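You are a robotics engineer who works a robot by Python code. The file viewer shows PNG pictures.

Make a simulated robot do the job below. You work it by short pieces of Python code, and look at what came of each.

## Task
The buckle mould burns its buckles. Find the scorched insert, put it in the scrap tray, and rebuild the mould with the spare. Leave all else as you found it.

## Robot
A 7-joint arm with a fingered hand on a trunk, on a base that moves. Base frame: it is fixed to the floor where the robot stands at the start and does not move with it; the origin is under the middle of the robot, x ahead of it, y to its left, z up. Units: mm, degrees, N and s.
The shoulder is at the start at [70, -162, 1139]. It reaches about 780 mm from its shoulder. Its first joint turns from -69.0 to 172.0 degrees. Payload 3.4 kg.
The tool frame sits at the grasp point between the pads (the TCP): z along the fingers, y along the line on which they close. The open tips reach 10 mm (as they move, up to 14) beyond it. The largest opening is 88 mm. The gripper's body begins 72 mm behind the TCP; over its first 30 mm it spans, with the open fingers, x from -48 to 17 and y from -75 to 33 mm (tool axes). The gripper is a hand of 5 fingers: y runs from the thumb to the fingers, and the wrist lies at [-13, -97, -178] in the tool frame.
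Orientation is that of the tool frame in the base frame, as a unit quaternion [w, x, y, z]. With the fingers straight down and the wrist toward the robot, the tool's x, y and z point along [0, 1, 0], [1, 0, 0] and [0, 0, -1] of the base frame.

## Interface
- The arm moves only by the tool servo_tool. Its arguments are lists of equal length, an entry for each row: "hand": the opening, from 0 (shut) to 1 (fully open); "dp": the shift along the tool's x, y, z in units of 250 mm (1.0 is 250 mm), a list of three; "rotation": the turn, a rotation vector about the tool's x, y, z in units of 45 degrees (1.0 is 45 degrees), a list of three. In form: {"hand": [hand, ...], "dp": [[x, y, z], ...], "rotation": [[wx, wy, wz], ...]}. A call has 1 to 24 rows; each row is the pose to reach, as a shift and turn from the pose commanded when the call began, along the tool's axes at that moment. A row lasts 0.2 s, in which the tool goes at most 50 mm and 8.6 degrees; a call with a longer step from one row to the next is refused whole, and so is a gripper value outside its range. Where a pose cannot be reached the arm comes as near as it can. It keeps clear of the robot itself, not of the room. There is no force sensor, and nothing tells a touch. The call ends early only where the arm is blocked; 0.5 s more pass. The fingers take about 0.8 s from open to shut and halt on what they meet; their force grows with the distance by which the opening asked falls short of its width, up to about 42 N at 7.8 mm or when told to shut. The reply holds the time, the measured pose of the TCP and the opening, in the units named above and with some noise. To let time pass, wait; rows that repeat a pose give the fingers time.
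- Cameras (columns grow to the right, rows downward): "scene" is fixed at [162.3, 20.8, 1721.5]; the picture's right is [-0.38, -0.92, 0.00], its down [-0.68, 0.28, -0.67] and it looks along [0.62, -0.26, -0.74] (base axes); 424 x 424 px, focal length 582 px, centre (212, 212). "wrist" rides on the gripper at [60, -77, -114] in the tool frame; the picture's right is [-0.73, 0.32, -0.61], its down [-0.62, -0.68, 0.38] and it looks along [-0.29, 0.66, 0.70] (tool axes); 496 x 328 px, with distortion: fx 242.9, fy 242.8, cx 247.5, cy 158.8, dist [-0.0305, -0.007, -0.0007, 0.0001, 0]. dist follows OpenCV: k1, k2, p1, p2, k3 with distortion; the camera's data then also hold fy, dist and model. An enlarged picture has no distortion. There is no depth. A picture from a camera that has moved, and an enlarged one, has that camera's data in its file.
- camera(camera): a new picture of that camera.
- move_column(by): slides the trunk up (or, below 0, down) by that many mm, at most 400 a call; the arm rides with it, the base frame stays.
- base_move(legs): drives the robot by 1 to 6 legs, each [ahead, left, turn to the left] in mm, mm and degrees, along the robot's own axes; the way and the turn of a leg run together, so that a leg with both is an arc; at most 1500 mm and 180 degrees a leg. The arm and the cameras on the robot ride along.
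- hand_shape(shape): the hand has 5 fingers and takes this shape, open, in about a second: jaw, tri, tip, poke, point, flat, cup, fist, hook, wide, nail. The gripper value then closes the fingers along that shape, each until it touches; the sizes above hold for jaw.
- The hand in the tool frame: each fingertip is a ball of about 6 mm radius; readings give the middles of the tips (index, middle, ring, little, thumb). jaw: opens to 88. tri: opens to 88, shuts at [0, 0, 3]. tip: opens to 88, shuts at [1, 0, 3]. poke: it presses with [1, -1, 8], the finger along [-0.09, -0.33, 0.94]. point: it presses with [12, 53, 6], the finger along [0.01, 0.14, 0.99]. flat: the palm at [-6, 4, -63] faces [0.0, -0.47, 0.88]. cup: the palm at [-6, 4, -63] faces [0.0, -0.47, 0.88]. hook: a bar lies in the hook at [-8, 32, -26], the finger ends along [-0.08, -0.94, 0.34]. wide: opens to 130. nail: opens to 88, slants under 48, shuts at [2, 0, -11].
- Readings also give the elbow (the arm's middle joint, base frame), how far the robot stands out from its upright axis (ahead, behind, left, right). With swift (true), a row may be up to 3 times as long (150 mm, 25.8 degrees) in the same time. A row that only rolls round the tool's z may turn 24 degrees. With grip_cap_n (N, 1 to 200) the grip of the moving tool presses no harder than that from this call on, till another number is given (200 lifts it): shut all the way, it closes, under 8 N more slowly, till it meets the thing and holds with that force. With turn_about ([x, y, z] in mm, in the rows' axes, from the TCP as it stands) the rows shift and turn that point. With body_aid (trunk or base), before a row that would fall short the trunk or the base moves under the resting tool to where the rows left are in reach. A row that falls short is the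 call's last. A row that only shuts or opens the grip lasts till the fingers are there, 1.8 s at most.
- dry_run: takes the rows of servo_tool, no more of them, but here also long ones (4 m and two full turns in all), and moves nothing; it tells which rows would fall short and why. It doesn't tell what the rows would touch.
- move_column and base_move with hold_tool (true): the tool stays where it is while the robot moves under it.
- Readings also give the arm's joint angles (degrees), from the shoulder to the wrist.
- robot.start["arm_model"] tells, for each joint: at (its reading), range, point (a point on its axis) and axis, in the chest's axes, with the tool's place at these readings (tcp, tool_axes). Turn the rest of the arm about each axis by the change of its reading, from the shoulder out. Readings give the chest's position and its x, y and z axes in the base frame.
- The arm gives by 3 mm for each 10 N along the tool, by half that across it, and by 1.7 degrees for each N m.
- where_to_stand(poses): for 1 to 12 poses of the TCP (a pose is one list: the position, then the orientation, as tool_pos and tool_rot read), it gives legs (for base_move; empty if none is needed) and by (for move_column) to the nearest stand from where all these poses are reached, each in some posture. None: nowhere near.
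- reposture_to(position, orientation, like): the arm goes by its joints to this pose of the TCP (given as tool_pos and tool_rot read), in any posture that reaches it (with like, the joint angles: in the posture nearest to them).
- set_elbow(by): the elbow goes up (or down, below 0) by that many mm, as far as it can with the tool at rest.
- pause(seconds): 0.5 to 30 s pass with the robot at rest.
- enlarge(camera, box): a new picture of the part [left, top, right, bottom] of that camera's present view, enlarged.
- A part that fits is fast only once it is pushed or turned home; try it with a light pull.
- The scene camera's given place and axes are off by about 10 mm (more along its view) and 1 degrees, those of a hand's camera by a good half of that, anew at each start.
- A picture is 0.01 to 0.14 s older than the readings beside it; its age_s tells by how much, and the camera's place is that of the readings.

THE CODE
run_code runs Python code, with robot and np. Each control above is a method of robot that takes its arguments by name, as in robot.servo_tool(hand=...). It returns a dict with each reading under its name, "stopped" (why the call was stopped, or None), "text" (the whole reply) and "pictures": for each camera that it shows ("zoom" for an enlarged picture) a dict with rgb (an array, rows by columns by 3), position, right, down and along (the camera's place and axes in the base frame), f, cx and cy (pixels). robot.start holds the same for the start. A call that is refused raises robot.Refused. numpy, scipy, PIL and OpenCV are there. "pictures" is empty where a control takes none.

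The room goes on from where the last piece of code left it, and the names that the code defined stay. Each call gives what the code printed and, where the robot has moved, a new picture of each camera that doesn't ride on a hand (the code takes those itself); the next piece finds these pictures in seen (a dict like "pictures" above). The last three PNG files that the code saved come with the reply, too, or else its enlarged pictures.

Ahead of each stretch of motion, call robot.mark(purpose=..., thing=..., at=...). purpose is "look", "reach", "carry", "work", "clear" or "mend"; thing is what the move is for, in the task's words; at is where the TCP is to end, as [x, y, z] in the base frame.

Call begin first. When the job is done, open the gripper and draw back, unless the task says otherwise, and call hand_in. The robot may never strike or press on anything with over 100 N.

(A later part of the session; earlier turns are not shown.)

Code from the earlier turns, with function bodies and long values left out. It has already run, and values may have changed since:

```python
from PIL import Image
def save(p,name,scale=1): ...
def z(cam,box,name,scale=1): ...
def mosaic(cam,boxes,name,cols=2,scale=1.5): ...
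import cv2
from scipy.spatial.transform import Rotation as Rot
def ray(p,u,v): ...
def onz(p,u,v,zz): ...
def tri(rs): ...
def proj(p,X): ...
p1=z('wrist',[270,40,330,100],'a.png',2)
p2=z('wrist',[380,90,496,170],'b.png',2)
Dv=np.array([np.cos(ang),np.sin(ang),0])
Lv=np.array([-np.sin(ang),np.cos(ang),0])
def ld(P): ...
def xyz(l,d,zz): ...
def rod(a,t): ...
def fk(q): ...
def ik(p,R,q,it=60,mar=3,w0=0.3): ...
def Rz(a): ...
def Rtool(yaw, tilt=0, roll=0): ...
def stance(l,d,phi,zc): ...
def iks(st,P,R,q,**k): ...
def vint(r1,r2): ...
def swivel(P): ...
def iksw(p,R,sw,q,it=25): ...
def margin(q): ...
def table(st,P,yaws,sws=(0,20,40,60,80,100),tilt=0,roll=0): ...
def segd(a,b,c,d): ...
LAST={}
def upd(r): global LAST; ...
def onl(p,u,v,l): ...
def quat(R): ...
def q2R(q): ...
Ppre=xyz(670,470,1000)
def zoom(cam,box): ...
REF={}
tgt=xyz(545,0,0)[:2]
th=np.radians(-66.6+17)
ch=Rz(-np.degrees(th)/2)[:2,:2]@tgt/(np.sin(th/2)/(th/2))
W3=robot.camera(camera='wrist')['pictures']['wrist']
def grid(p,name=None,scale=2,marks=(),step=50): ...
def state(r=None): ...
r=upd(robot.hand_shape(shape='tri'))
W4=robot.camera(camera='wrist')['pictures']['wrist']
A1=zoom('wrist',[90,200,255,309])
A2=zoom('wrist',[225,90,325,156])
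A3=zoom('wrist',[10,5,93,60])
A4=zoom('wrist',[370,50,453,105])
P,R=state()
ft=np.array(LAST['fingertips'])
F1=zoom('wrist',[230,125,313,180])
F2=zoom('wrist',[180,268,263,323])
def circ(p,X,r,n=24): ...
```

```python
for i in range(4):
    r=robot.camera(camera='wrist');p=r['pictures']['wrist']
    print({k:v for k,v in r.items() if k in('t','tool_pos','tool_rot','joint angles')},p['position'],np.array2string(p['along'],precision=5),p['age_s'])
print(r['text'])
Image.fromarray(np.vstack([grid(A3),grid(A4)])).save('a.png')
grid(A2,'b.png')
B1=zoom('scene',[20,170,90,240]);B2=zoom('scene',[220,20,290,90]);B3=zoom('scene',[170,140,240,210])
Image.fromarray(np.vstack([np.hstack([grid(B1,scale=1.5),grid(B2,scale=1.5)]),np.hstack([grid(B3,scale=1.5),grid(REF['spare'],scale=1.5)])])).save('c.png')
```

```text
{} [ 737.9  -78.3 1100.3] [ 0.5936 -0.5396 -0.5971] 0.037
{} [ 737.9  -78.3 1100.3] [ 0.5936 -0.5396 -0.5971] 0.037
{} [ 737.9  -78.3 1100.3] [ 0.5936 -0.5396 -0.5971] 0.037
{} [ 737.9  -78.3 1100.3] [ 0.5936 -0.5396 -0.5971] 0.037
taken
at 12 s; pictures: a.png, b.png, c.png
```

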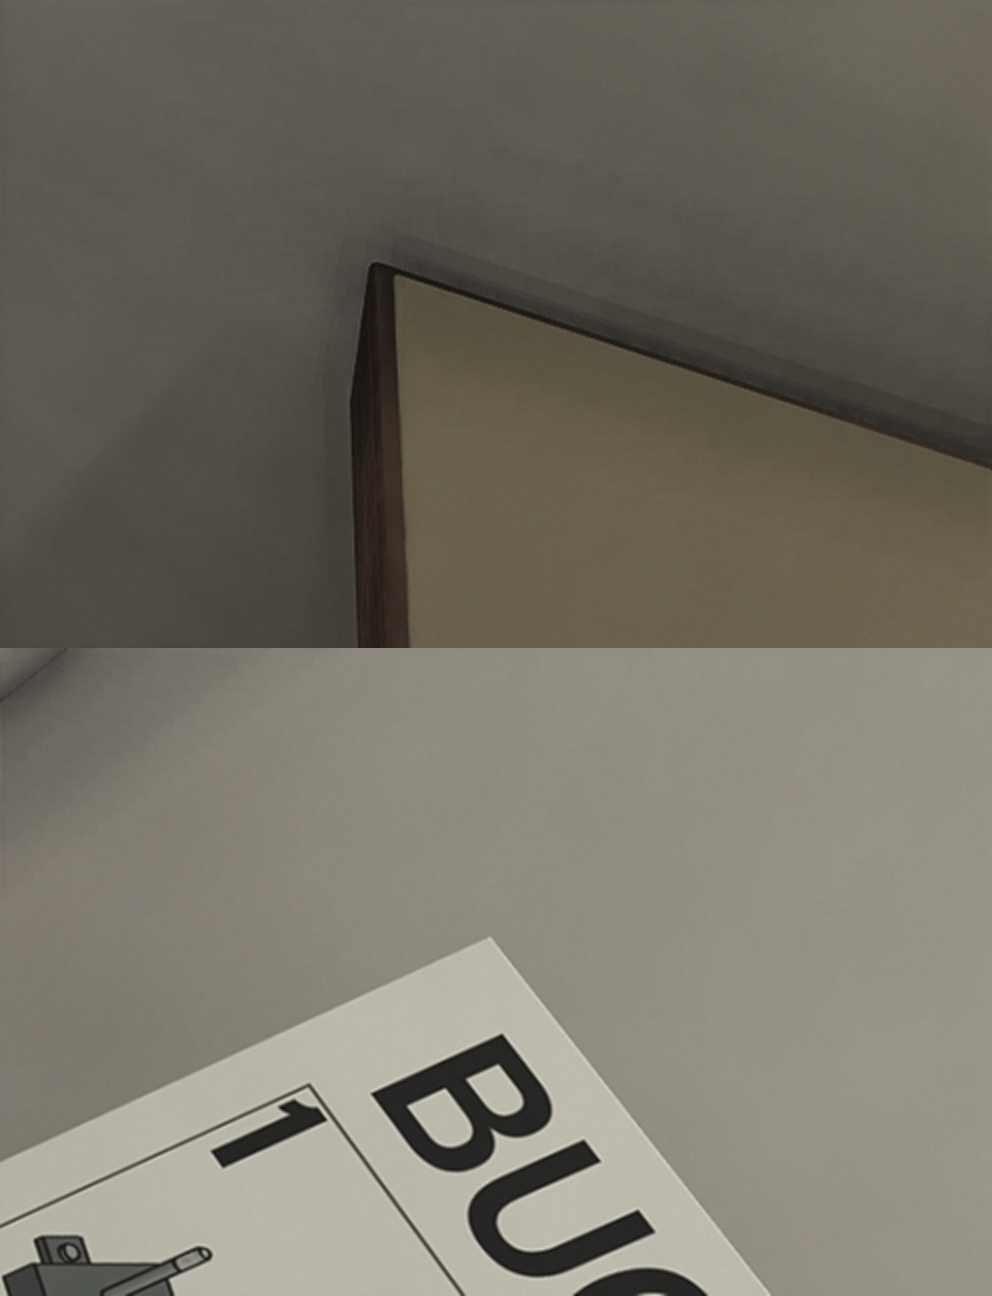

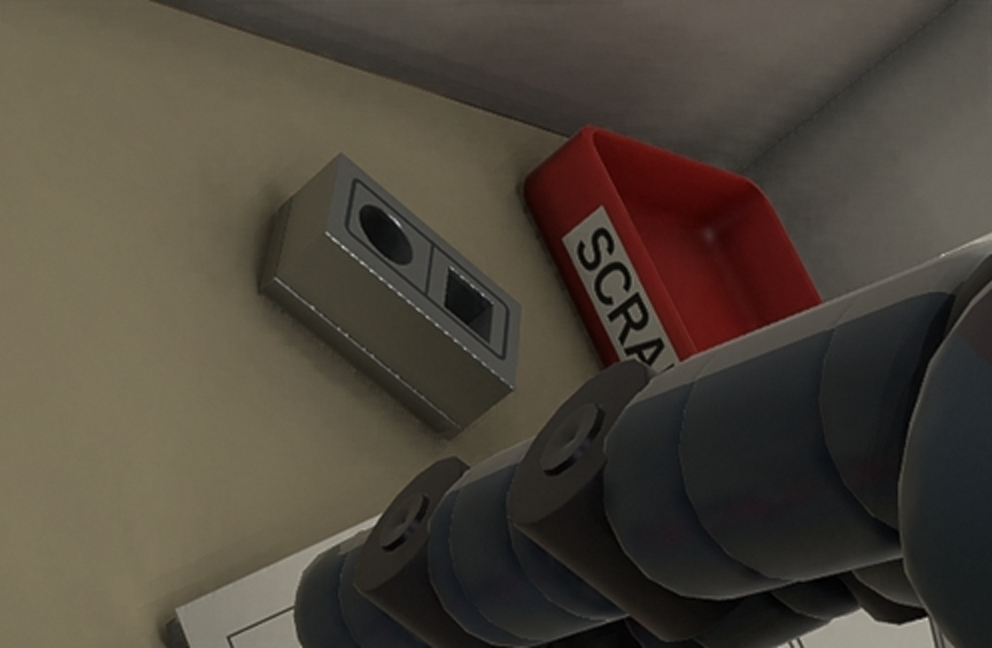

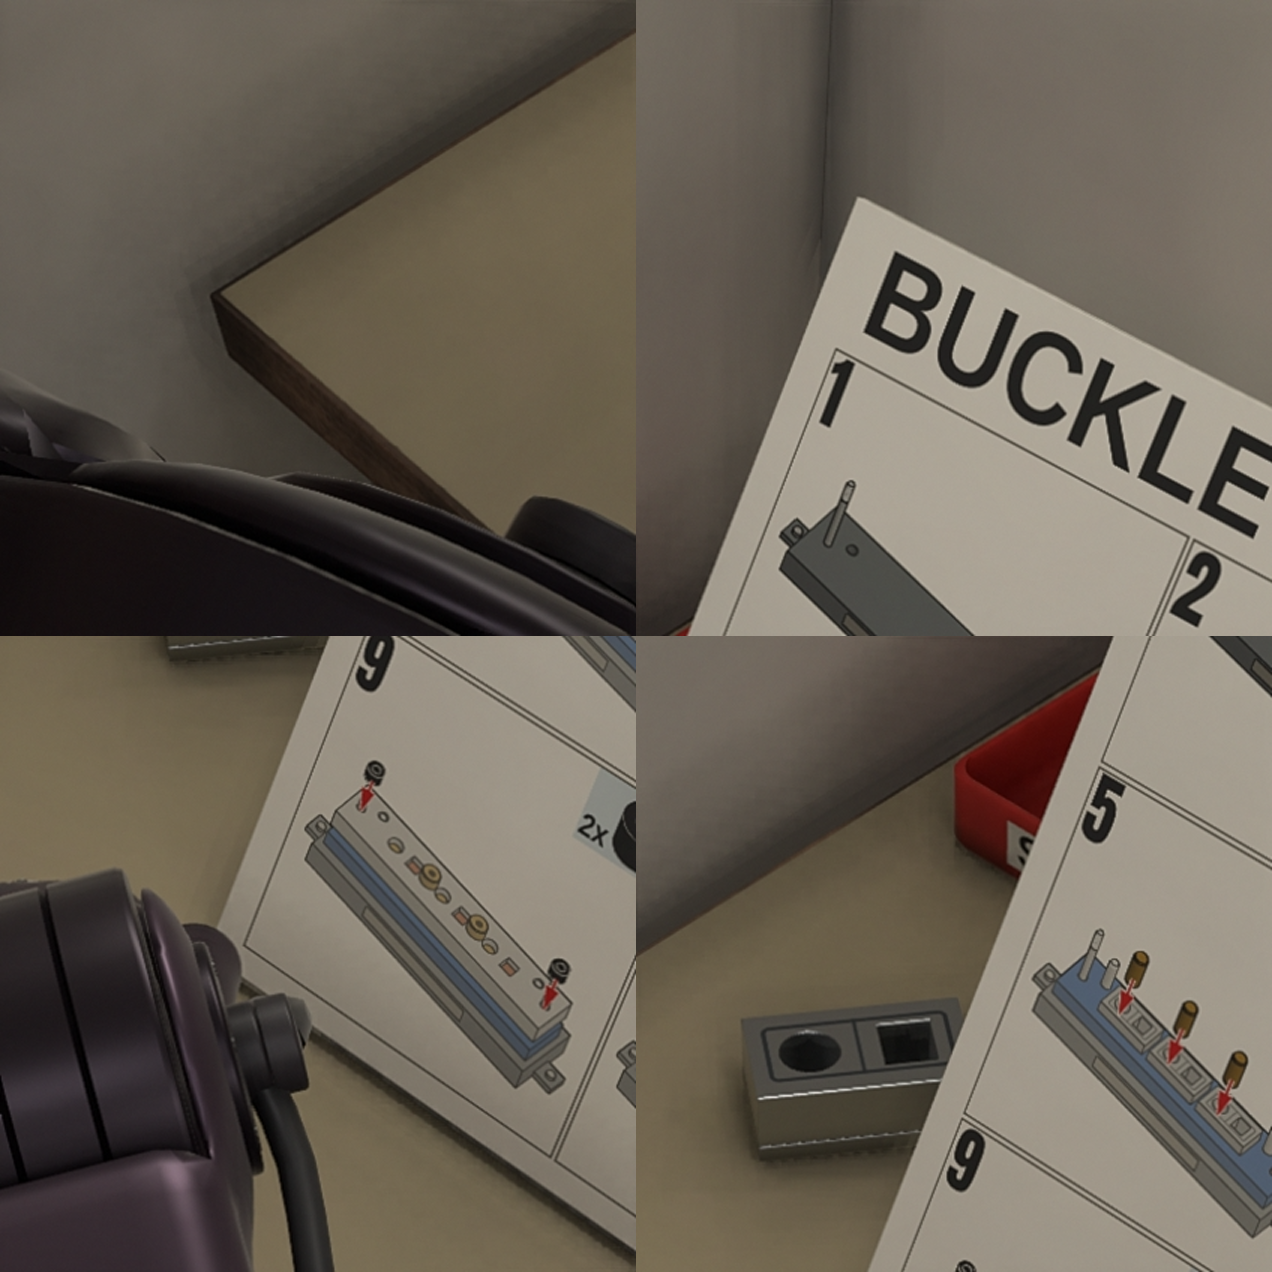

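```python
from scipy.optimize import least_squares
OB=[]   # (picture, point name, u, v, sigma in px of that picture)
def add(p,scale,d,sig=1.0,off=(0,0)):
    for k,(u,v) in d.items(): OB.append((p,k,(u-off[0]+0.5)/scale-0.5,(v-off[1]+0.5)/scale-0.5,sig))
def iss(p): return abs(p['position'][2]-1721.5)<0.01
def vkey(p): return tuple(np.round(p['position'],1))
def camR(p):
    M=np.array([p['right'],p['down'],p['along']]).T;U,_,V=np.linalg.svd(M);return U@V
def corr(p,x):
    R=camR(p);q=dict(p);q['position']=np.array(p['position'])+R@x[:3];R=R@Rot.from_rotvec(np.radians(x[3:6])).as_matrix()
    q['right'],q['down'],q['along']=R.T;return q
add(REF['L'],2,{'nutL':(355.5,225),'dowL':(517,347),'rh1':(577,500),'plFL':(170,389),'baFL':(107,567),'blFL':(183,487)})
add(A1,2,{'nutL':(567,192),'dowL':(598,349),'rh1':(560,587),'plFL':(270,195),'baFL':(90,252),'blFL':(207,247)})
add(B1,1.5,{'tc':(222,293)});add(A3,2,{'tc':(395,275)});add(p1,2,{'tc':(401,234)})
add(B2,1.5,{'shTL':(857,198),'p1':(836,349)},off=(636,0));add(A4,2,{'shTL':(490,937),'p1':(311,1084)},off=(0,648));add(p2,2,{'shTL':(582,179),'p1':(499,216)})
add(B3,1.5,{'p9':(244,944)},off=(0,636));add(F1,2,{'p9':(215,352)})
add(REF['spare'],1.5,{'spFL':(742,1018),'spNL':(759,1099),'spFR':(958,999)},off=(636,636));add(A2,2,{'spFL':(341,153),'spNL':(326,233),'spFR':(521,308)})
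MOUNT=np.array([59.5,-78.0,-113.0]);MR=(state()[1].T@camR(W4))
TIPS=[(F1,ft[0],383/2,328/2,3),(F1,ft[1],537/2,462/2,3),(F2,ft[4],455/2,312/2,15)]
def toolcam(p):
    q=dict(p);q['position']=MOUNT;q['right'],q['down'],q['along']=MR.T;return q
LEVEL=[['dowL','rh1','plFL'],['spFL','spNL','spFR']]
CAL={'w':np.zeros(6),'s':np.zeros(6),'v':{},'X':{}}
def BA(verbose=True,vs=(0.6,0.12)):
    names=sorted({o[1] for o in OB});views=sorted({vkey(o[0]) for o in OB if not iss(o[0])})
    X0=[CAL['X'][n] if n in CAL['X'] else tri([ray(o[0],o[2],o[3]) for o in OB if o[1]==n])[0] for n in names]
    x0=np.r_[CAL['w'],CAL['s'],np.concatenate([CAL['v'].get(k,np.zeros(6)) for k in views]),np.ravel(X0)]
    nv=len(views)
    def un(x): return x[:6],x[6:12],dict(zip(views,x[12:12+6*nv].reshape(-1,6))),dict(zip(names,x[12+6*nv:].reshape(-1,3)))
    def res(x):
        w_,s_,V,X=un(x);r=[];cache={}
        for p,n,u,v,sg in OB:
            if id(p) not in cache: cache[id(p)]=corr(p,s_) if iss(p) else corr(p,w_+V[vkey(p)])
            r+=list((proj(cache[id(p)],X[n])-[u,v])/sg)
        for p,t,u,v,sg in TIPS: r+=list((proj(corr(toolcam(p),w_),t)-[u,v])/sg)
        r+=list(w_/[5,5,5,.6,.6,.6])+list(s_/[8,8,14,1,1,1])
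        for k in views: r+=list(V[k]/([vs[0]]*3+[vs[1]]*3))
        for g in LEVEL:
            zs=np.array([X[n][2] for n in g if n in X]);r+=list((zs-zs.mean())/0.15)
        return np.array(r)
    s=least_squares(res,x0,loss='soft_l1',f_scale=2,max_nfev=40);w_,s_,V,X=un(s.x);CAL.update(w=w_,s=s_,v=V,X=X)
    C=np.linalg.inv(s.jac.T@s.jac);sd=un(np.sqrt(np.diag(C)))
    print('w',w_,sd[0],'\ns',s_,sd[1],'cost',s.cost,len(OB))
    if verbose:
        for n in names: print(n,ld(X[n]),sd[3][n].round(1))
        rr=s.fun[:2*len(OB)].reshape(-1,2)
        print('big',[(OB[i][1],iss(OB[i][0]),rr[i].round(1)) for i in range(len(OB)) if np.abs(rr[i]).max()>2],'tips',s.fun[2*len(OB):2*len(OB)+2*len(TIPS)])
def C(p): return corr(p,CAL['s']) if iss(p) else corr(p,CAL['w']+CAL['v'].get(vkey(p),0))
BA()
```

```text
w [-2.06 -2.88 -2.1   0.78  0.12  0.54] [0.69 0.77 2.06 0.23 0.2  0.32] 
s [ -5.14  -2.36 -21.24  -0.32   0.48   0.51] [5.28 5.3  4.93 0.28 0.31 0.31] cost 7.824501177684045 29
baFL [699.94 426.49 865.63] [1.9 1.6 2.6]
blFL [693.57 437.44 880.73] [1.9 1.6 2.6]
dowL [661.13 479.2  905.01] [1.7 1.7 2.2]
nutL [680.05 465.51 930.32] [1.7 1.7 2.3]
p1 [ 795.33  799.18 1086.32] [2.9 3.  1.9]
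p9 [797.92 668.04 858.57] [3.3 2.9 3.1]
plFL [693.6  437.68 904.99] [1.8 1.6 2.2]
rh1 [633.73 464.82 905.01] [1.6 1.7 2.2]
shTL [ 804.14  814.66 1112.68] [3.  3.1 1.9]
spFL [916.13 755.32 869.11] [4.5 3.4 3.2]
spFR [881.48 798.63 869.1 ] [4.4 3.8 3.2]
spNL [890.82 736.03 869.11] [4.2 3.3 3.2]
tc [978.74 396.28 847.4 ] [2.4 2.1 2.6]
big [] tips [ 0.85  0.53 -1.09 -0.96  0.42  0.8 ]
at 12 s; pictures: none, as the robot has not moved
```

```python
from scipy.spatial.transform import Slerp
P_,R_=state()
CMD={'P':np.array(W4['position'])-R_@MOUNT,'R':R_,'h':1.0}
print(ld(CMD['P']),ld(P_))
def rows_from(poses,P0=None,R0=None):
    P0=CMD['P'] if P0 is None else P0;R0=CMD['R'] if R0 is None else R0
    return dict(hand=[float(np.clip(h,0,1)) for _,_,h in poses],dp=[(R0.T@(P-P0)/250).tolist() for P,_,_ in poses],rotation=[(Rot.from_matrix(R0.T@R).as_rotvec(degrees=True)/45).tolist() for _,R,_ in poses])
def path(wps,v=35,wv=7.5,blend=0.0,start=None,ease=True):
    """wps: list of (P,R,h[,v]); returns rows at <=v mm and <=wv deg a row, corners rounded, eased at both ends"""
    cur=start or (CMD['P'],CMD['R'],CMD['h']);K=[cur];ts=[0]
    for w_ in wps:
        P,R,h=w_[:3];vv=w_[3] if len(w_)>3 else v;a=K[-1]
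        dt=max(np.linalg.norm(P-a[0])/vv,np.degrees(Rot.from_matrix(a[1].T@R).magnitude())/wv,abs(h-a[2])/0.25,1e-3)
        K.append((P,R,h));ts.append(ts[-1]+dt)
    ts=np.array(ts);Tt=ts[-1];sl=Slerp(ts,Rot.from_matrix([k[1] for k in K]));PP=np.array([k[0] for k in K]);H=np.array([k[2] for k in K])
    a=min(1.5,Tt) if ease else 0;n=max(1,int(np.ceil(Tt+a-1e-6)));out=[]
    tt=np.linspace(0,n,n*50+1);a2=max(a,1e-6)*n/(Tt+a);vel=np.minimum(1,np.minimum(tt,n-tt)/a2);s=np.r_[0,np.cumsum((vel[1:]+vel[:-1])/2)];s=s/s[-1]*Tt
    for i in range(1,n+1):
        t=s[i*50];b=min(blend,t,Tt-t);u=np.clip(t+np.linspace(-b,b,9),0,Tt)
        out.append((np.array([np.interp(u,ts,PP[:,j]).mean() for j in range(3)]),sl(u).mean().as_matrix(),float(np.interp(t,ts,H))))
    return out
def yaw_of(R):
    y=R[:,1];return np.degrees(np.arctan2(y@Lv,y@Dv))
def report(r):
    P,R=state(r);e=Rot.from_matrix(R@CMD['R'].T).as_rotvec(degrees=True)
    print('t',r['t'],'tcp',ld(P),'err',ld(P-CMD['P']),'rot err',ld(e),'yaw %.1f'%yaw_of(R),'gap',r['finger_gap'],'q',np.round(r['joint angles']),'elbow',ld(r['elbow']).round(),'chest z',r['chest position'][2])
HIST=[]
def run(poses,quiet=False,**kw):
    for i in range(0,len(poses),24):
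        ch=poses[i:i+24];r=upd(robot.servo_tool(**rows_from(ch),**kw))
        CMD.update(P=ch[-1][0],R=ch[-1][1],h=ch[-1][2]);HIST.append((dict(CMD),{k:v for k,v in r.items() if k!='pictures'}))
        extra=[l for l in r['text'].split('\n') if l.split(':')[0] not in ('t','tool_pos','tool_rot','finger_gap','shape','fingertips','joint angles','elbow','trunk travel left (down, up)','robot x, y, heading','stands out','chest position','chest axes')]
        if extra: print('NOTE',extra)
        if r.get('stopped') or np.linalg.norm(state(r)[0]-CMD['P'])>12:
            report(r);raise RuntimeError('fell short / stopped')
    if not quiet: report(r)
    return r
def dry(poses):
    step=max(1,int(np.ceil(len(poses)/24)));ps_=poses[::-1][::step][::-1]
    print(robot.dry_run(**rows_from(ps_))['text'])
def mark(purpose,thing,P): robot.mark(purpose=purpose,thing=thing,at=[float(round(x,1)) for x in P])
NL=CAL['X']['nutL'].copy()
pp=path([(NL+[0,0,30],Rtool(-5),0.52)])
dry(pp+[(NL+[0,0,-2],Rtool(-5),0.52)]+[(NL+[0,0,-2],Rtool(y),0.52) for y in range(10,146,15)])
```

```text
[670.87 472.59 999.37] [ 671.81  472.47 1000.5 ]
would fall short: row 9 (row 9: the arm would meet the robot's body; short by 3.0 mm and 4.0 degrees; another posture of the arm reaches the last pose; with body_aid the robot looks for a place from which the rows are in reach)
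fingertips at the last pose, as now bent (base frame): [[812.0, -108.0, 927.0], [826.0, -110.0, 926.0], [828.0, -167.0, 973.0], [838.0, -170.0, 976.0], [799.0, -206.0, 928.0]]
at 12 s; pictures: scene
```

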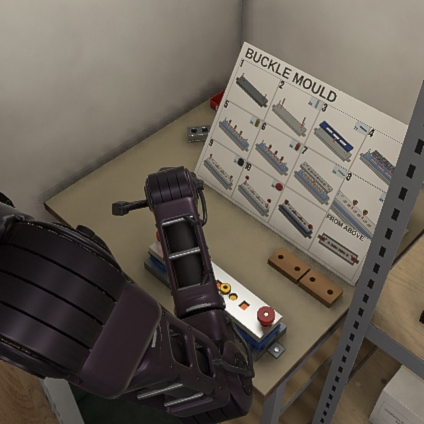

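```python
import re
def dr(poses):
    t=robot.dry_run(**rows_from(poses))['text'].split('\n')[0];return t[:170]
for up in (0,40,70):
    for nm,Pt in (('L',NL+[0,0,-10]),('I1',xyz(622,465,885)),('I3',xyz(495,465,885)),('R',xyz(436,465,920))):
        Pt=Pt-[0,0,up]
        lo=[40,20,10,0,-10,-20,-30,-40,-50];hi=[40,60,80,100,110,120,130,140,150,160]
        out=[]
        for ys in (lo,hi):
            t=dr([(Pt,Rtool(y),0.5) for y in ys]);m=re.search(r'row (\d+): ([^;]*)',t)
            out.append((ys[int(m.group(1))-1],m.group(2)) if m else 'ok')
        print(up,nm,out)
```

```text
0 L ['ok', (160, 'joint 6 at its end (1 is at the shoulder)')]
0 I1 ['ok', 'ok']
0 I3 ['ok', 'ok']
0 R ['ok', 'ok']
40 L ['ok', (150, 'the arm is stretched')]
40 I1 ['ok', (140, 'the arm is stretched')]
40 I3 ['ok', 'ok']
40 R ['ok', 'ok']
70 L ['ok', (130, 'the arm is stretched')]
70 I1 ['ok', (130, 'the arm is stretched')]
70 I3 ['ok', (150, 'the arm is stretched')]
70 R ['ok', 'ok']
at 12 s; pictures: scene
```

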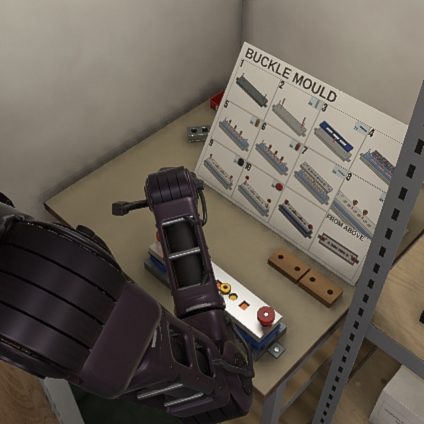

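```python
for up in (0,40):
  for zz in (-10,30):
    Pt=NL+[0,0,zz-up]
    print(up,zz,robot.dry_run(**rows_from([(Pt,Rtool(y),0.5) for y in [40,20,10,0,-10,-20,-30,-40,-50]]))['text'].split('\nfingertips')[0])
```

```text
0 -10 every row is in reach
0 30 every row is in reach
40 -10 every row is in reach
40 30 every row is in reach
at 12 s; pictures: scene
```

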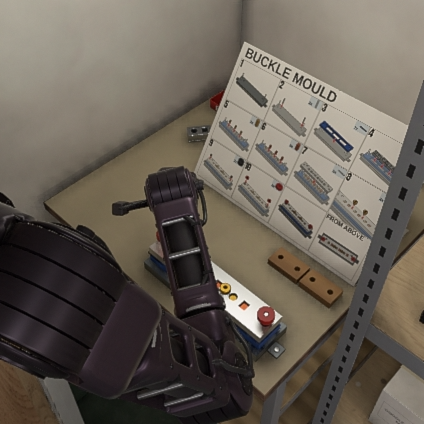

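```python
def curst(up=0):
    return np.array(LAST['chest position'])+[0,0,up],np.array(LAST['chest axes']).T
tg=[('L0',(680,465,920),0),('L0hi',(680,465,960),0),('L130',(680,465,920),130),('pl_hi',(558,465,950),0),('I1hi',(622,465,925),0),('R-20',(436,465,920),-20),('R60',(436,465,920),60),('plpark',(700,585,857),0),('plpark2',(680,560,857),0),('pk',(780,480,855),30)]
for up in (0,30,60):
  c,Rc=curst(up)
  for sw in (5,30,60):
    s=''
    for nm,Pt,y in tg:
        q,ok,J=iksw(Rc.T@(xyz(*Pt)-c),Rc.T@Rtool(y),sw,[20,20,-30,90,0,-40,40.])
        s+=' %s %3d(e%d)'%(nm,margin(q) if ok else -99,q[3])
    print(up,sw,s)
```

```text
0 5  L0   5(e86) L0hi  -1(e94) L130 -12(e48) pl_hi   3(e109) I1hi   6(e97) R-20   8(e109) R60  -5(e97) plpark -99(e9) plpark2  14(e44) pk  10(e48)
0 30  L0   0(e86) L0hi  -7(e94) L130  -3(e48) pl_hi   0(e109) I1hi   0(e97) R-20   3(e109) R60   8(e97) plpark -99(e26) plpark2  21(e44) pk  17(e48)
0 60  L0   0(e86) L0hi  -7(e94) L130   9(e48) pl_hi  -1(e109) I1hi   0(e97) R-20   0(e109) R60  28(e96) plpark -99(e11) plpark2  27(e43) pk  21(e48)
30 5  L0  11(e80) L0hi   3(e88) L130  -5(e36) pl_hi   9(e103) I1hi  12(e90) R-20  15(e102) R60   0(e90) plpark -99(e21) plpark2  12(e24) pk   7(e32)
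30 30  L0   6(e80) L0hi  -1(e88) L130   1(e36) pl_hi   5(e103) I1hi   6(e90) R-20   9(e102) R60  13(e90) plpark -99(e1) plpark2  16(e24) pk  12(e32)
30 60  L0   4(e80) L0hi  -2(e88) L130  11(e36) pl_hi   3(e103) I1hi   4(e90) R-20   5(e102) R60  32(e90) plpark -99(e12) plpark2  19(e24) pk  15(e32)
60 5  L0  17(e72) L0hi   9(e82) L130 -99(e20) pl_hi  16(e97) I1hi  18(e83) R-20  21(e95) R60   5(e83) plpark -99(e-11) plpark2 -99(e37) pk -99(e16)
60 30  L0  12(e72) L0hi   4(e82) L130 -99(e0) pl_hi  11(e97) I1hi  12(e84) R-20  15(e95) R60  17(e83) plpark -99(e28) plpark2 -99(e30) pk -99(e22)
60 60  L0  10(e72) L0hi   2(e82) L130 -99(e0) pl_hi   8(e97) I1hi   9(e83) R-20  10(e95) R60  36(e83) plpark -99(e19) plpark2 -99(e26) pk -99(e16)
at 12 s; pictures: none, as the robot has not moved
```

```python
def wpic(): return robot.camera(camera='wrist')['pictures']['wrist']
def sync():
    p=wpic();P,R=state();Rc_=camR(p)@MR.T
    CMD['R']=Slerp([0,1],Rot.from_matrix([R,Rc_]))(0.5).as_matrix();CMD['P']=(P+np.array(p['position'])-CMD['R']@MOUNT)/2
tgtP=NL+[0,0,22]
mark('reach','left nut',tgtP)
r=upd(robot.move_column(by=30,hold_tool=True));report(r);sync()
pp=path([(tgtP,Rtool(5),0.55)])
print(dr(pp))
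r=run(pp);print(r['fingertips'])
W5=wpic();grid(W5,'a.png');print(state()[1].T@(W5['position']-state()[0]))
def zat(cam,X,half=42,base=None):
    p=C(base or robot.camera(camera=cam)['pictures'][cam]);u,v=proj(p,X);H,W=p['rgb'].shape[:2];hv=half*H/W
    u=np.clip(u,half,W-half);v=np.clip(v,hv,H-hv)
    return zoom(cam,[u-half,v-hv,u+half,v+hv])
A5=zat('wrist',NL+xyz(-15,-10,-15),90)
grid(A5,'b.png',marks=[proj(C(A5),CAL['X'][n]) for n in ('nutL','dowL','rh1','plFL','baFL','blFL')])
```

```text
t 13.4 tcp [ 671.46  472.53 1000.1 ] err [ 0.59 -0.06  0.73] rot err [0. 0. 0.] yaw 45.5 gap 86.5 q [ 16.  18. -36. 102.  15. -60.  12.] elbow [ 365.  241. 1128.] chest z 1408.5
every row is in reach
NOTE ["joints allow a turn about the tool's z of: [10.0, -140.0]"]
t 15.5 tcp [680.98 464.88 953.  ] err [ 0.93 -0.63  0.68] rot err [-0.   -0.   -0.02] yaw 5.0 gap 46.0 q [ 14.  -1. -34.  88. -20. -75.  48.] elbow [ 459.  204. 1114.] chest z 1408.2
[[6.8, 28.6, 3.8], [-6.5, 29.4, 4.5], [-21.6, -6.3, -47.3], [-30.6, -7.2, -52.4], [-0.7, -29.5, 4.0]]
[  58.73  -77.16 -113.3 ]
at 16 s; pictures: scene, a.png, b.png
```

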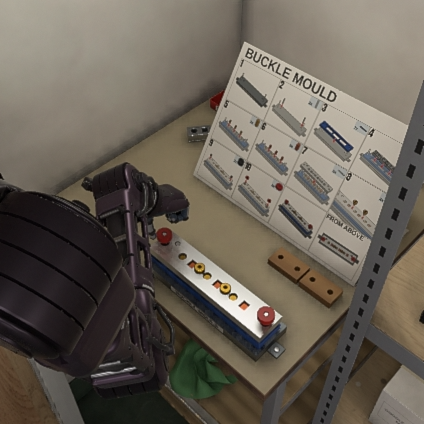

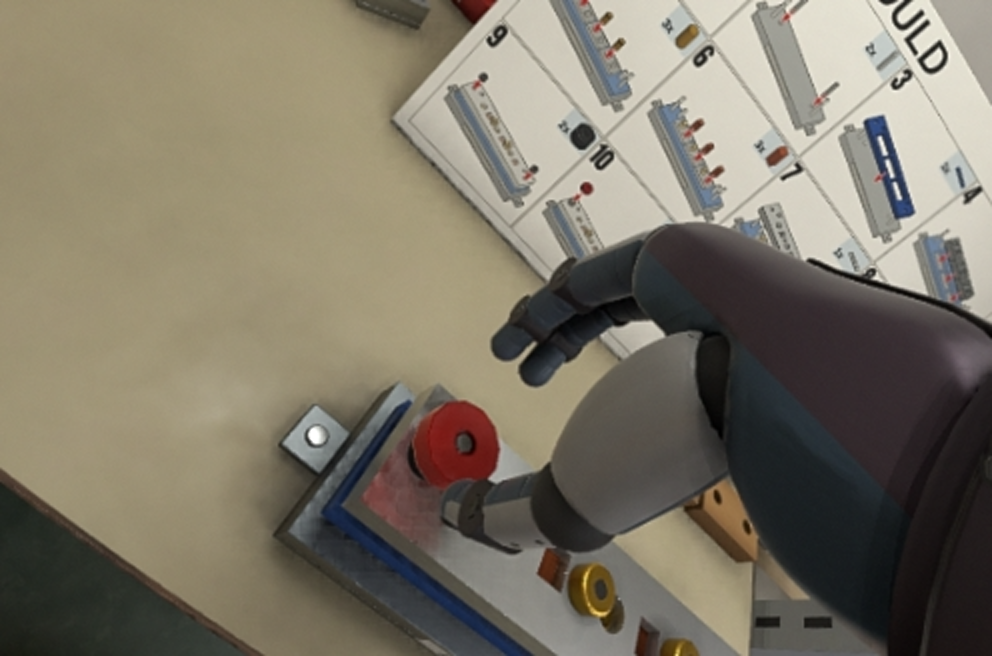

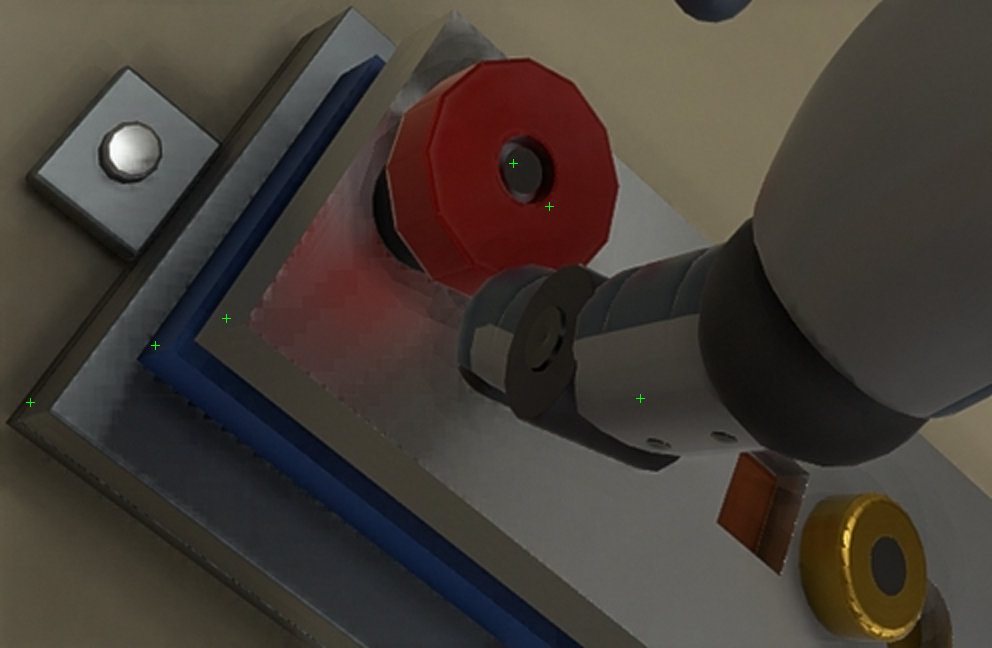

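```python
ft5=np.array(LAST['fingertips'])
F3=zoom('wrist',[220,145,303,200]);A6=zoom('wrist',[170,0,280,72]);A7=zoom('wrist',[260,262,360,328])
Image.fromarray(np.vstack([grid(F3,marks=[proj(corr(toolcam(F3),CAL['w']),ft5[i]) for i in (0,1)]),grid(A6,marks=[proj(C(A6),CAL['X']['p9'])])])).save('a.png')
grid(A7,'b.png')
B4=zoom('scene',[140,185,210,255])
P,R=state()
Image.fromarray(np.hstack([grid(REF['M']),grid(B4,marks=[proj(C(B4),P+R@ft5[i]) for i in (0,1,4)])])).save('c.png')
```

```text
at 16 s; pictures: a.png, b.png, c.png
```

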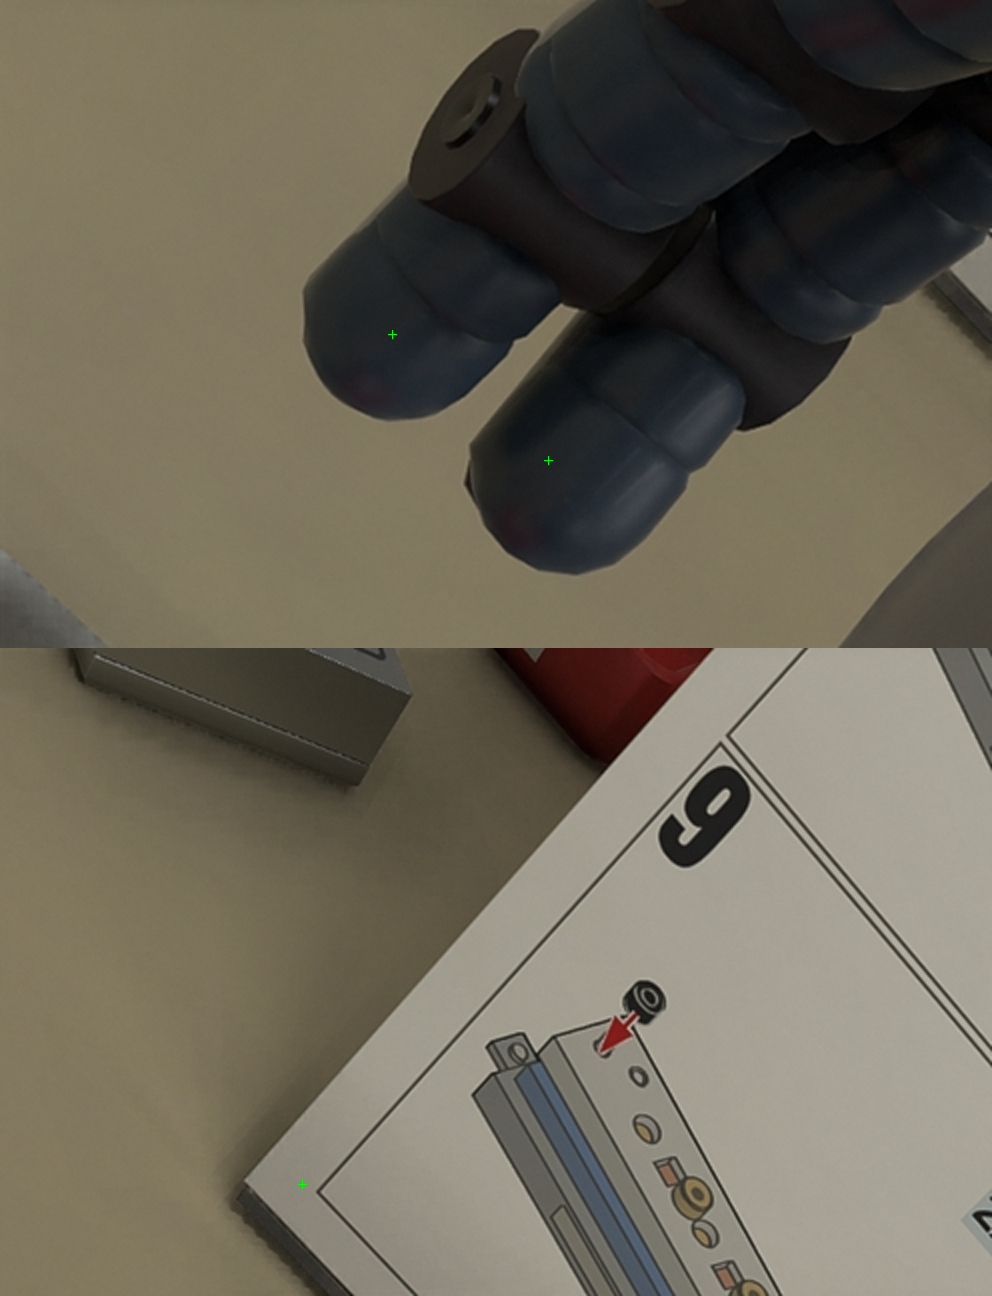

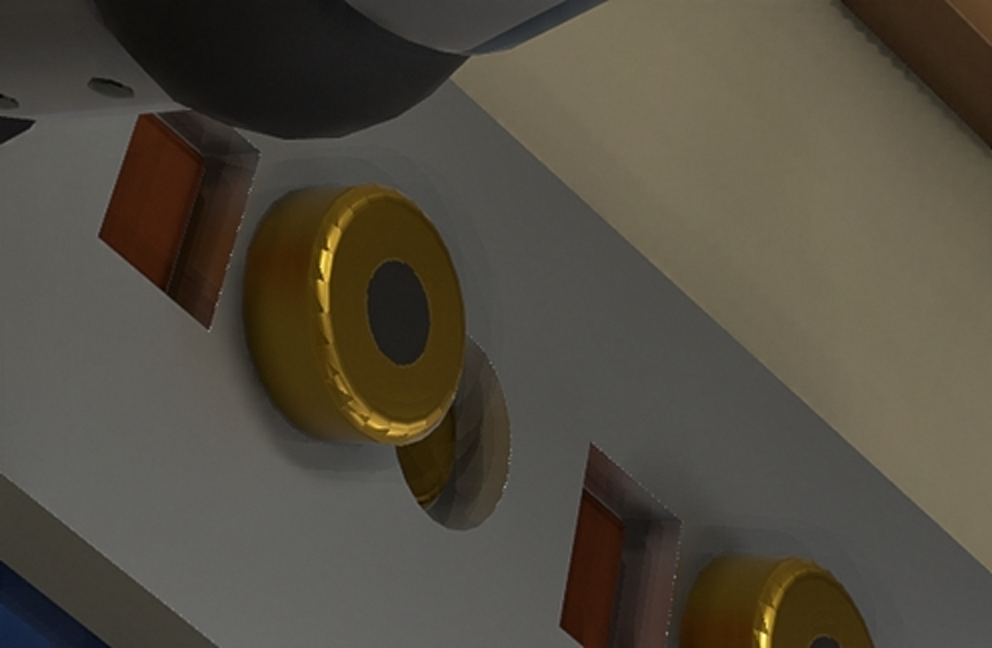

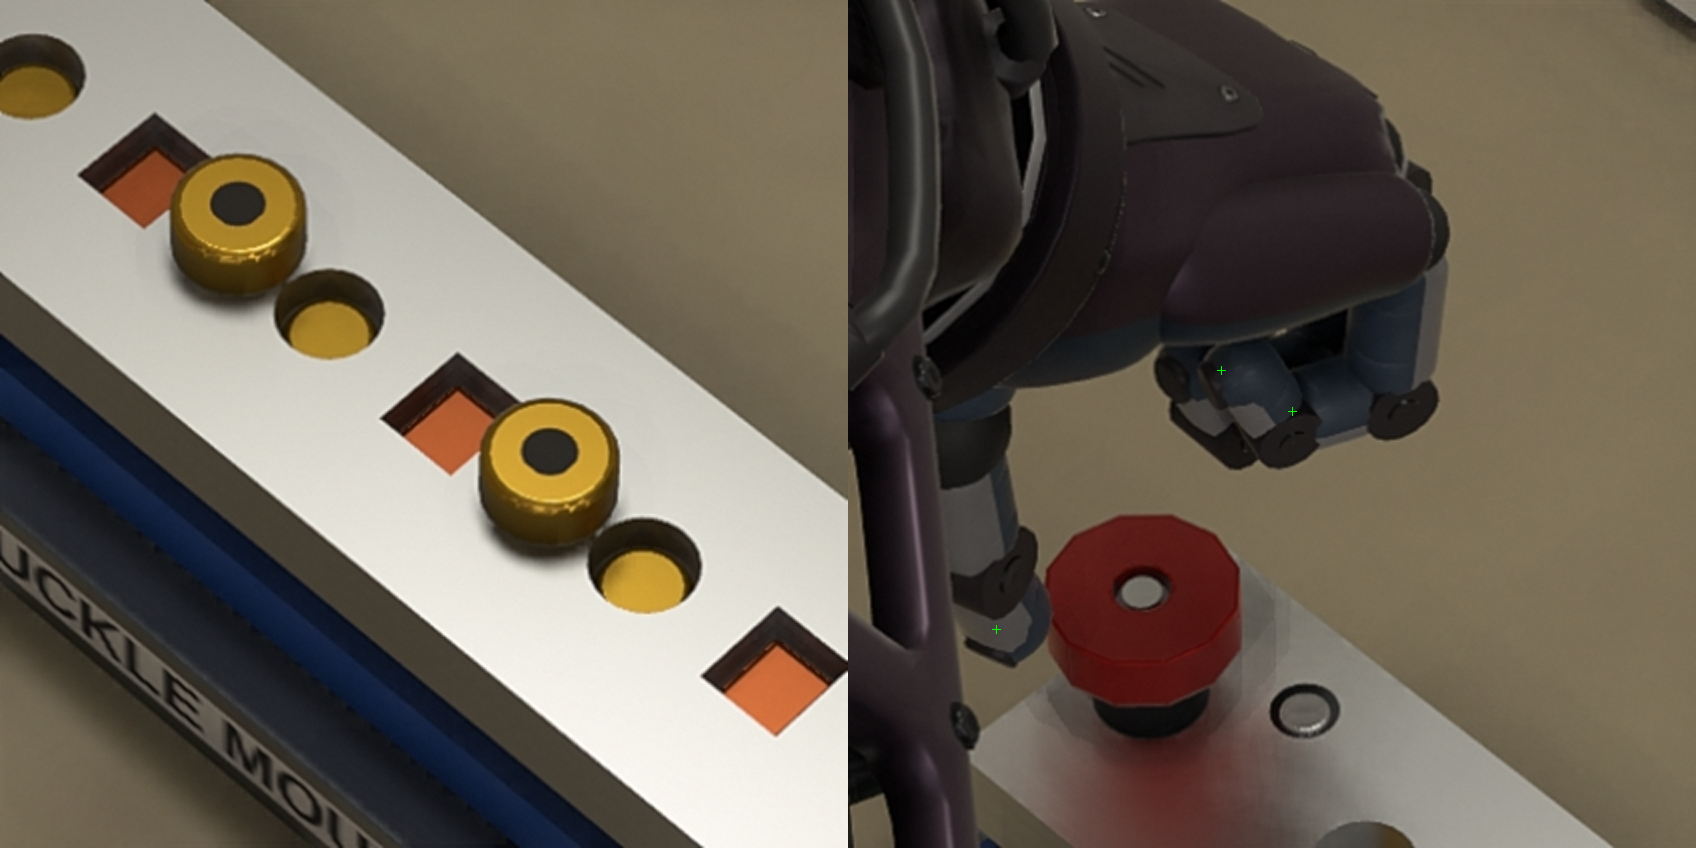

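```python
add(A5,2,{'nutL':(527,168.5),'plFL':(249,329),'baFL':(52,414)})
add(A7,2,{'bu1':(398,312),'s1FL':(99,236),'s1FR':(209,329),'s2FL':(560,628),'s2BL':(592,443)},sig=1.5)
add(REF['M'],2,{'bu1':(238,203),'s1FL':(79,174),'s1FR':(144,227),'s2FL':(381,418),'s2BL':(458,352)})
add(A6,2,{'p9':(318,1191)},off=(0,648))
TIPS+=[(F3,ft5[0],404/2,321/2,3),(F3,ft5[1],570/2,472/2,3)]
LEVEL[0]+=['s1FL','s1FR','s2FL','s2BL']
BA()
print(CAL['v'])
P,R=state();print([proj(C(B4),P+R@ft5[i])*2 for i in (0,1,4)])
```

```text
w [-2.93 -3.25 -3.73  0.65  0.18  0.36] [0.55 0.61 1.42 0.18 0.16 0.2 ] 
s [ -8.63  -4.31 -21.52  -0.44   0.64   0.36] [4.11 4.19 4.47 0.22 0.24 0.22] cost 18.91758106122859 43
baFL [697.92 424.67 868.19] [0.8 1.1 1.6]
blFL [692.08 435.97 882.21] [1.  1.1 1.8]
bu1 [589.23 462.97 915.79] [0.8 1.1 1.3]
dowL [659.84 477.58 906.62] [0.8 1.1 1.3]
nutL [679.16 464.4  930.98] [0.7 1.  1.3]
p1 [ 794.59  796.8  1087.24] [2.1 2.2 1.5]
p9 [796.32 666.37 859.6 ] [1.8 2.1 2.2]
plFL [692.   436.13 906.64] [0.8 1.  1.3]
rh1 [632.53 463.29 906.62] [0.7 1.1 1.3]
s1FL [614.79 455.44 906.58] [0.8 1.1 1.3]
s1FR [600.93 455.17 906.63] [0.8 1.1 1.3]
s2BL [552.58 470.58 906.61] [0.9 1.2 1.3]
s2FL [552.73 454.51 906.6 ] [0.9 1.1 1.3]
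shTL [ 803.49  812.2  1113.54] [2.2 2.3 1.6]
spFL [914.   753.08 870.08] [3.1 2.7 2.6]
spFR [879.6  796.51 870.09] [3.1 2.9 2.6]
spNL [888.83 733.92 870.09] [2.9 2.6 2.6]
tc [977.26 395.18 846.79] [1.8 1.7 2. ]
big [] tips [ 2.4   0.66  0.12 -0.98  1.    0.07 -0.3   1.8  -2.39 -2.39]
{(np.float64(264.6), np.float64(153.0), np.float64(1178.6)): array([ 0.13,  0.07,  0.08, -0.05,  0.04,  0.04]), (np.float64(737.9), np.float64(-78.3), np.float64(1100.3)): array([ 0.29,  0.3 , -0.11,  0.03, -0.02, -0.05]), (np.float64(824.6), np.float64(-60.4), np.float64(1066.3)): array([-0.49, -0.06, -0.15, -0.02, -0.01,  0.03])}
[array([375.32, 365.75]), array([446.27, 407.32]), array([150.81, 624.44])]
at 16 s; pictures: none, as the robot has not moved
```

```python
NL=CAL['X']['nutL'].copy()
G=NL+[0,0,-1.7]
def off(R,x=0,y=0,zz=0): return R@np.array([x,y,zz],float)
mark('reach','left nut',G)
R0=Rtool(0)
pp=path([(G+off(R0,0,-0.3),R0,0.50)],v=12)
r=run(pp)
Z1=zat('wrist',NL,62);grid(Z1,'a.png',marks=[proj(C(Z1),NL)])
r=run([(CMD['P'],CMD['R'],0.0)]);print(r['fingertips'])
Z2=zat('wrist',NL,62);grid(Z2,'b.png',marks=[proj(C(Z2),NL)])
```

```text
NOTE ["joints allow a turn about the tool's z of: [10.0, -140.0]"]
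t 16.8 tcp [679.75 463.7  929.4 ] err [ 0.59 -0.4   0.12] rot err [ 0.    0.   -0.08] yaw -0.1 gap 43.1 q [ 14.  -1. -36.  82. -23. -73.  56.] elbow [ 459.  207. 1115.] chest z 1408.4
NOTE ["joints allow a turn about the tool's z of: [10.0, -140.0]"]
t 18.6 tcp [680.51 463.7  928.6 ] err [ 1.35 -0.4  -0.68] rot err [ 0.11  0.02 -0.08] yaw -0.1 gap 15.7 q [ 14.  -1. -36.  82. -23. -73.  56.] elbow [ 463.  202. 1116.] chest z 1408.4
[[8.2, 13.7, 2.9], [-8.5, 15.8, 2.7], [-20.7, -6.1, -50.9], [-29.8, -6.2, -55.9], [4.3, -15.7, 1.9]]
at 19 s; pictures: scene, a.png, b.png
```

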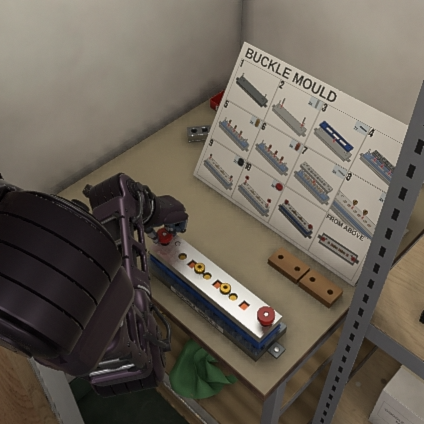

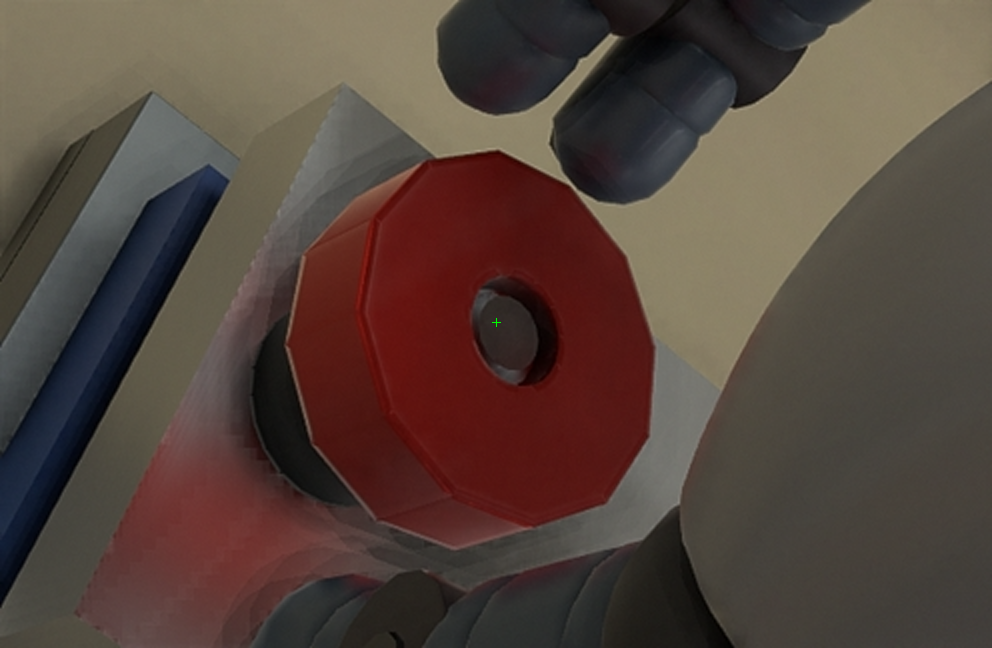

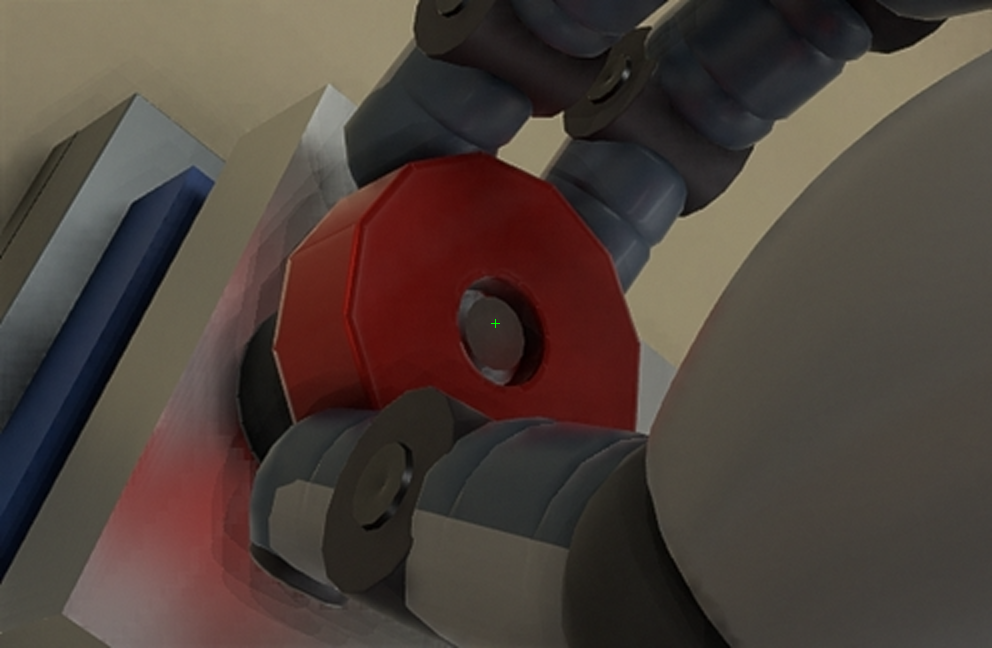

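```python
ftc=np.array(LAST['fingertips']);P,R=state()
tc=corr(toolcam(Z2),CAL['w'])
Z3=zat('wrist',NL,75);tc=corr(toolcam(Z3),CAL['w'])
grid(Z3,'a.png',marks=sum([circ(tc,ftc[i],6) for i in (0,1,4)],[]))
B5=zoom('scene',[140,205,200,265]);grid(B5,'b.png',marks=sum([circ(C(B5),P+R@ftc[i],6) for i in (0,1,4)],[]))
print(LAST['text'])
```

```text
t: 18.6
tool_pos: [808.7, -155.3, 928.6]
tool_rot: [-0.001, 0.979, 0.202, 0.0]
finger_gap: 15.7
shape: tri
fingertips: [[8.2, 13.7, 2.9], [-8.5, 15.8, 2.7], [-20.7, -6.1, -50.9], [-29.8, -6.2, -55.9], [4.3, -15.7, 1.9]]
joint angles: [14.0, -1.3, -35.5, 82.3, -23.1, -72.7, 56.5]
elbow: [504.6, -1.4, 1115.6]
joints allow a turn about the tool's z of: [10.0, -140.0]
trunk travel left (down, up): [-894.0, 46.0]
robot x, y, heading: [500.6, 213.3, -49.1]
stands out: [525.0, 261.0, 261.0, 261.0]
chest position: [499.3, 212.8, 1408.4]
chest axes: [[0.6531, -0.7573, -0.0003], [0.7573, 0.6531, 0.0005], [-0.0002, -0.0006, 1.0]]
at 19 s; pictures: a.png, b.png
```

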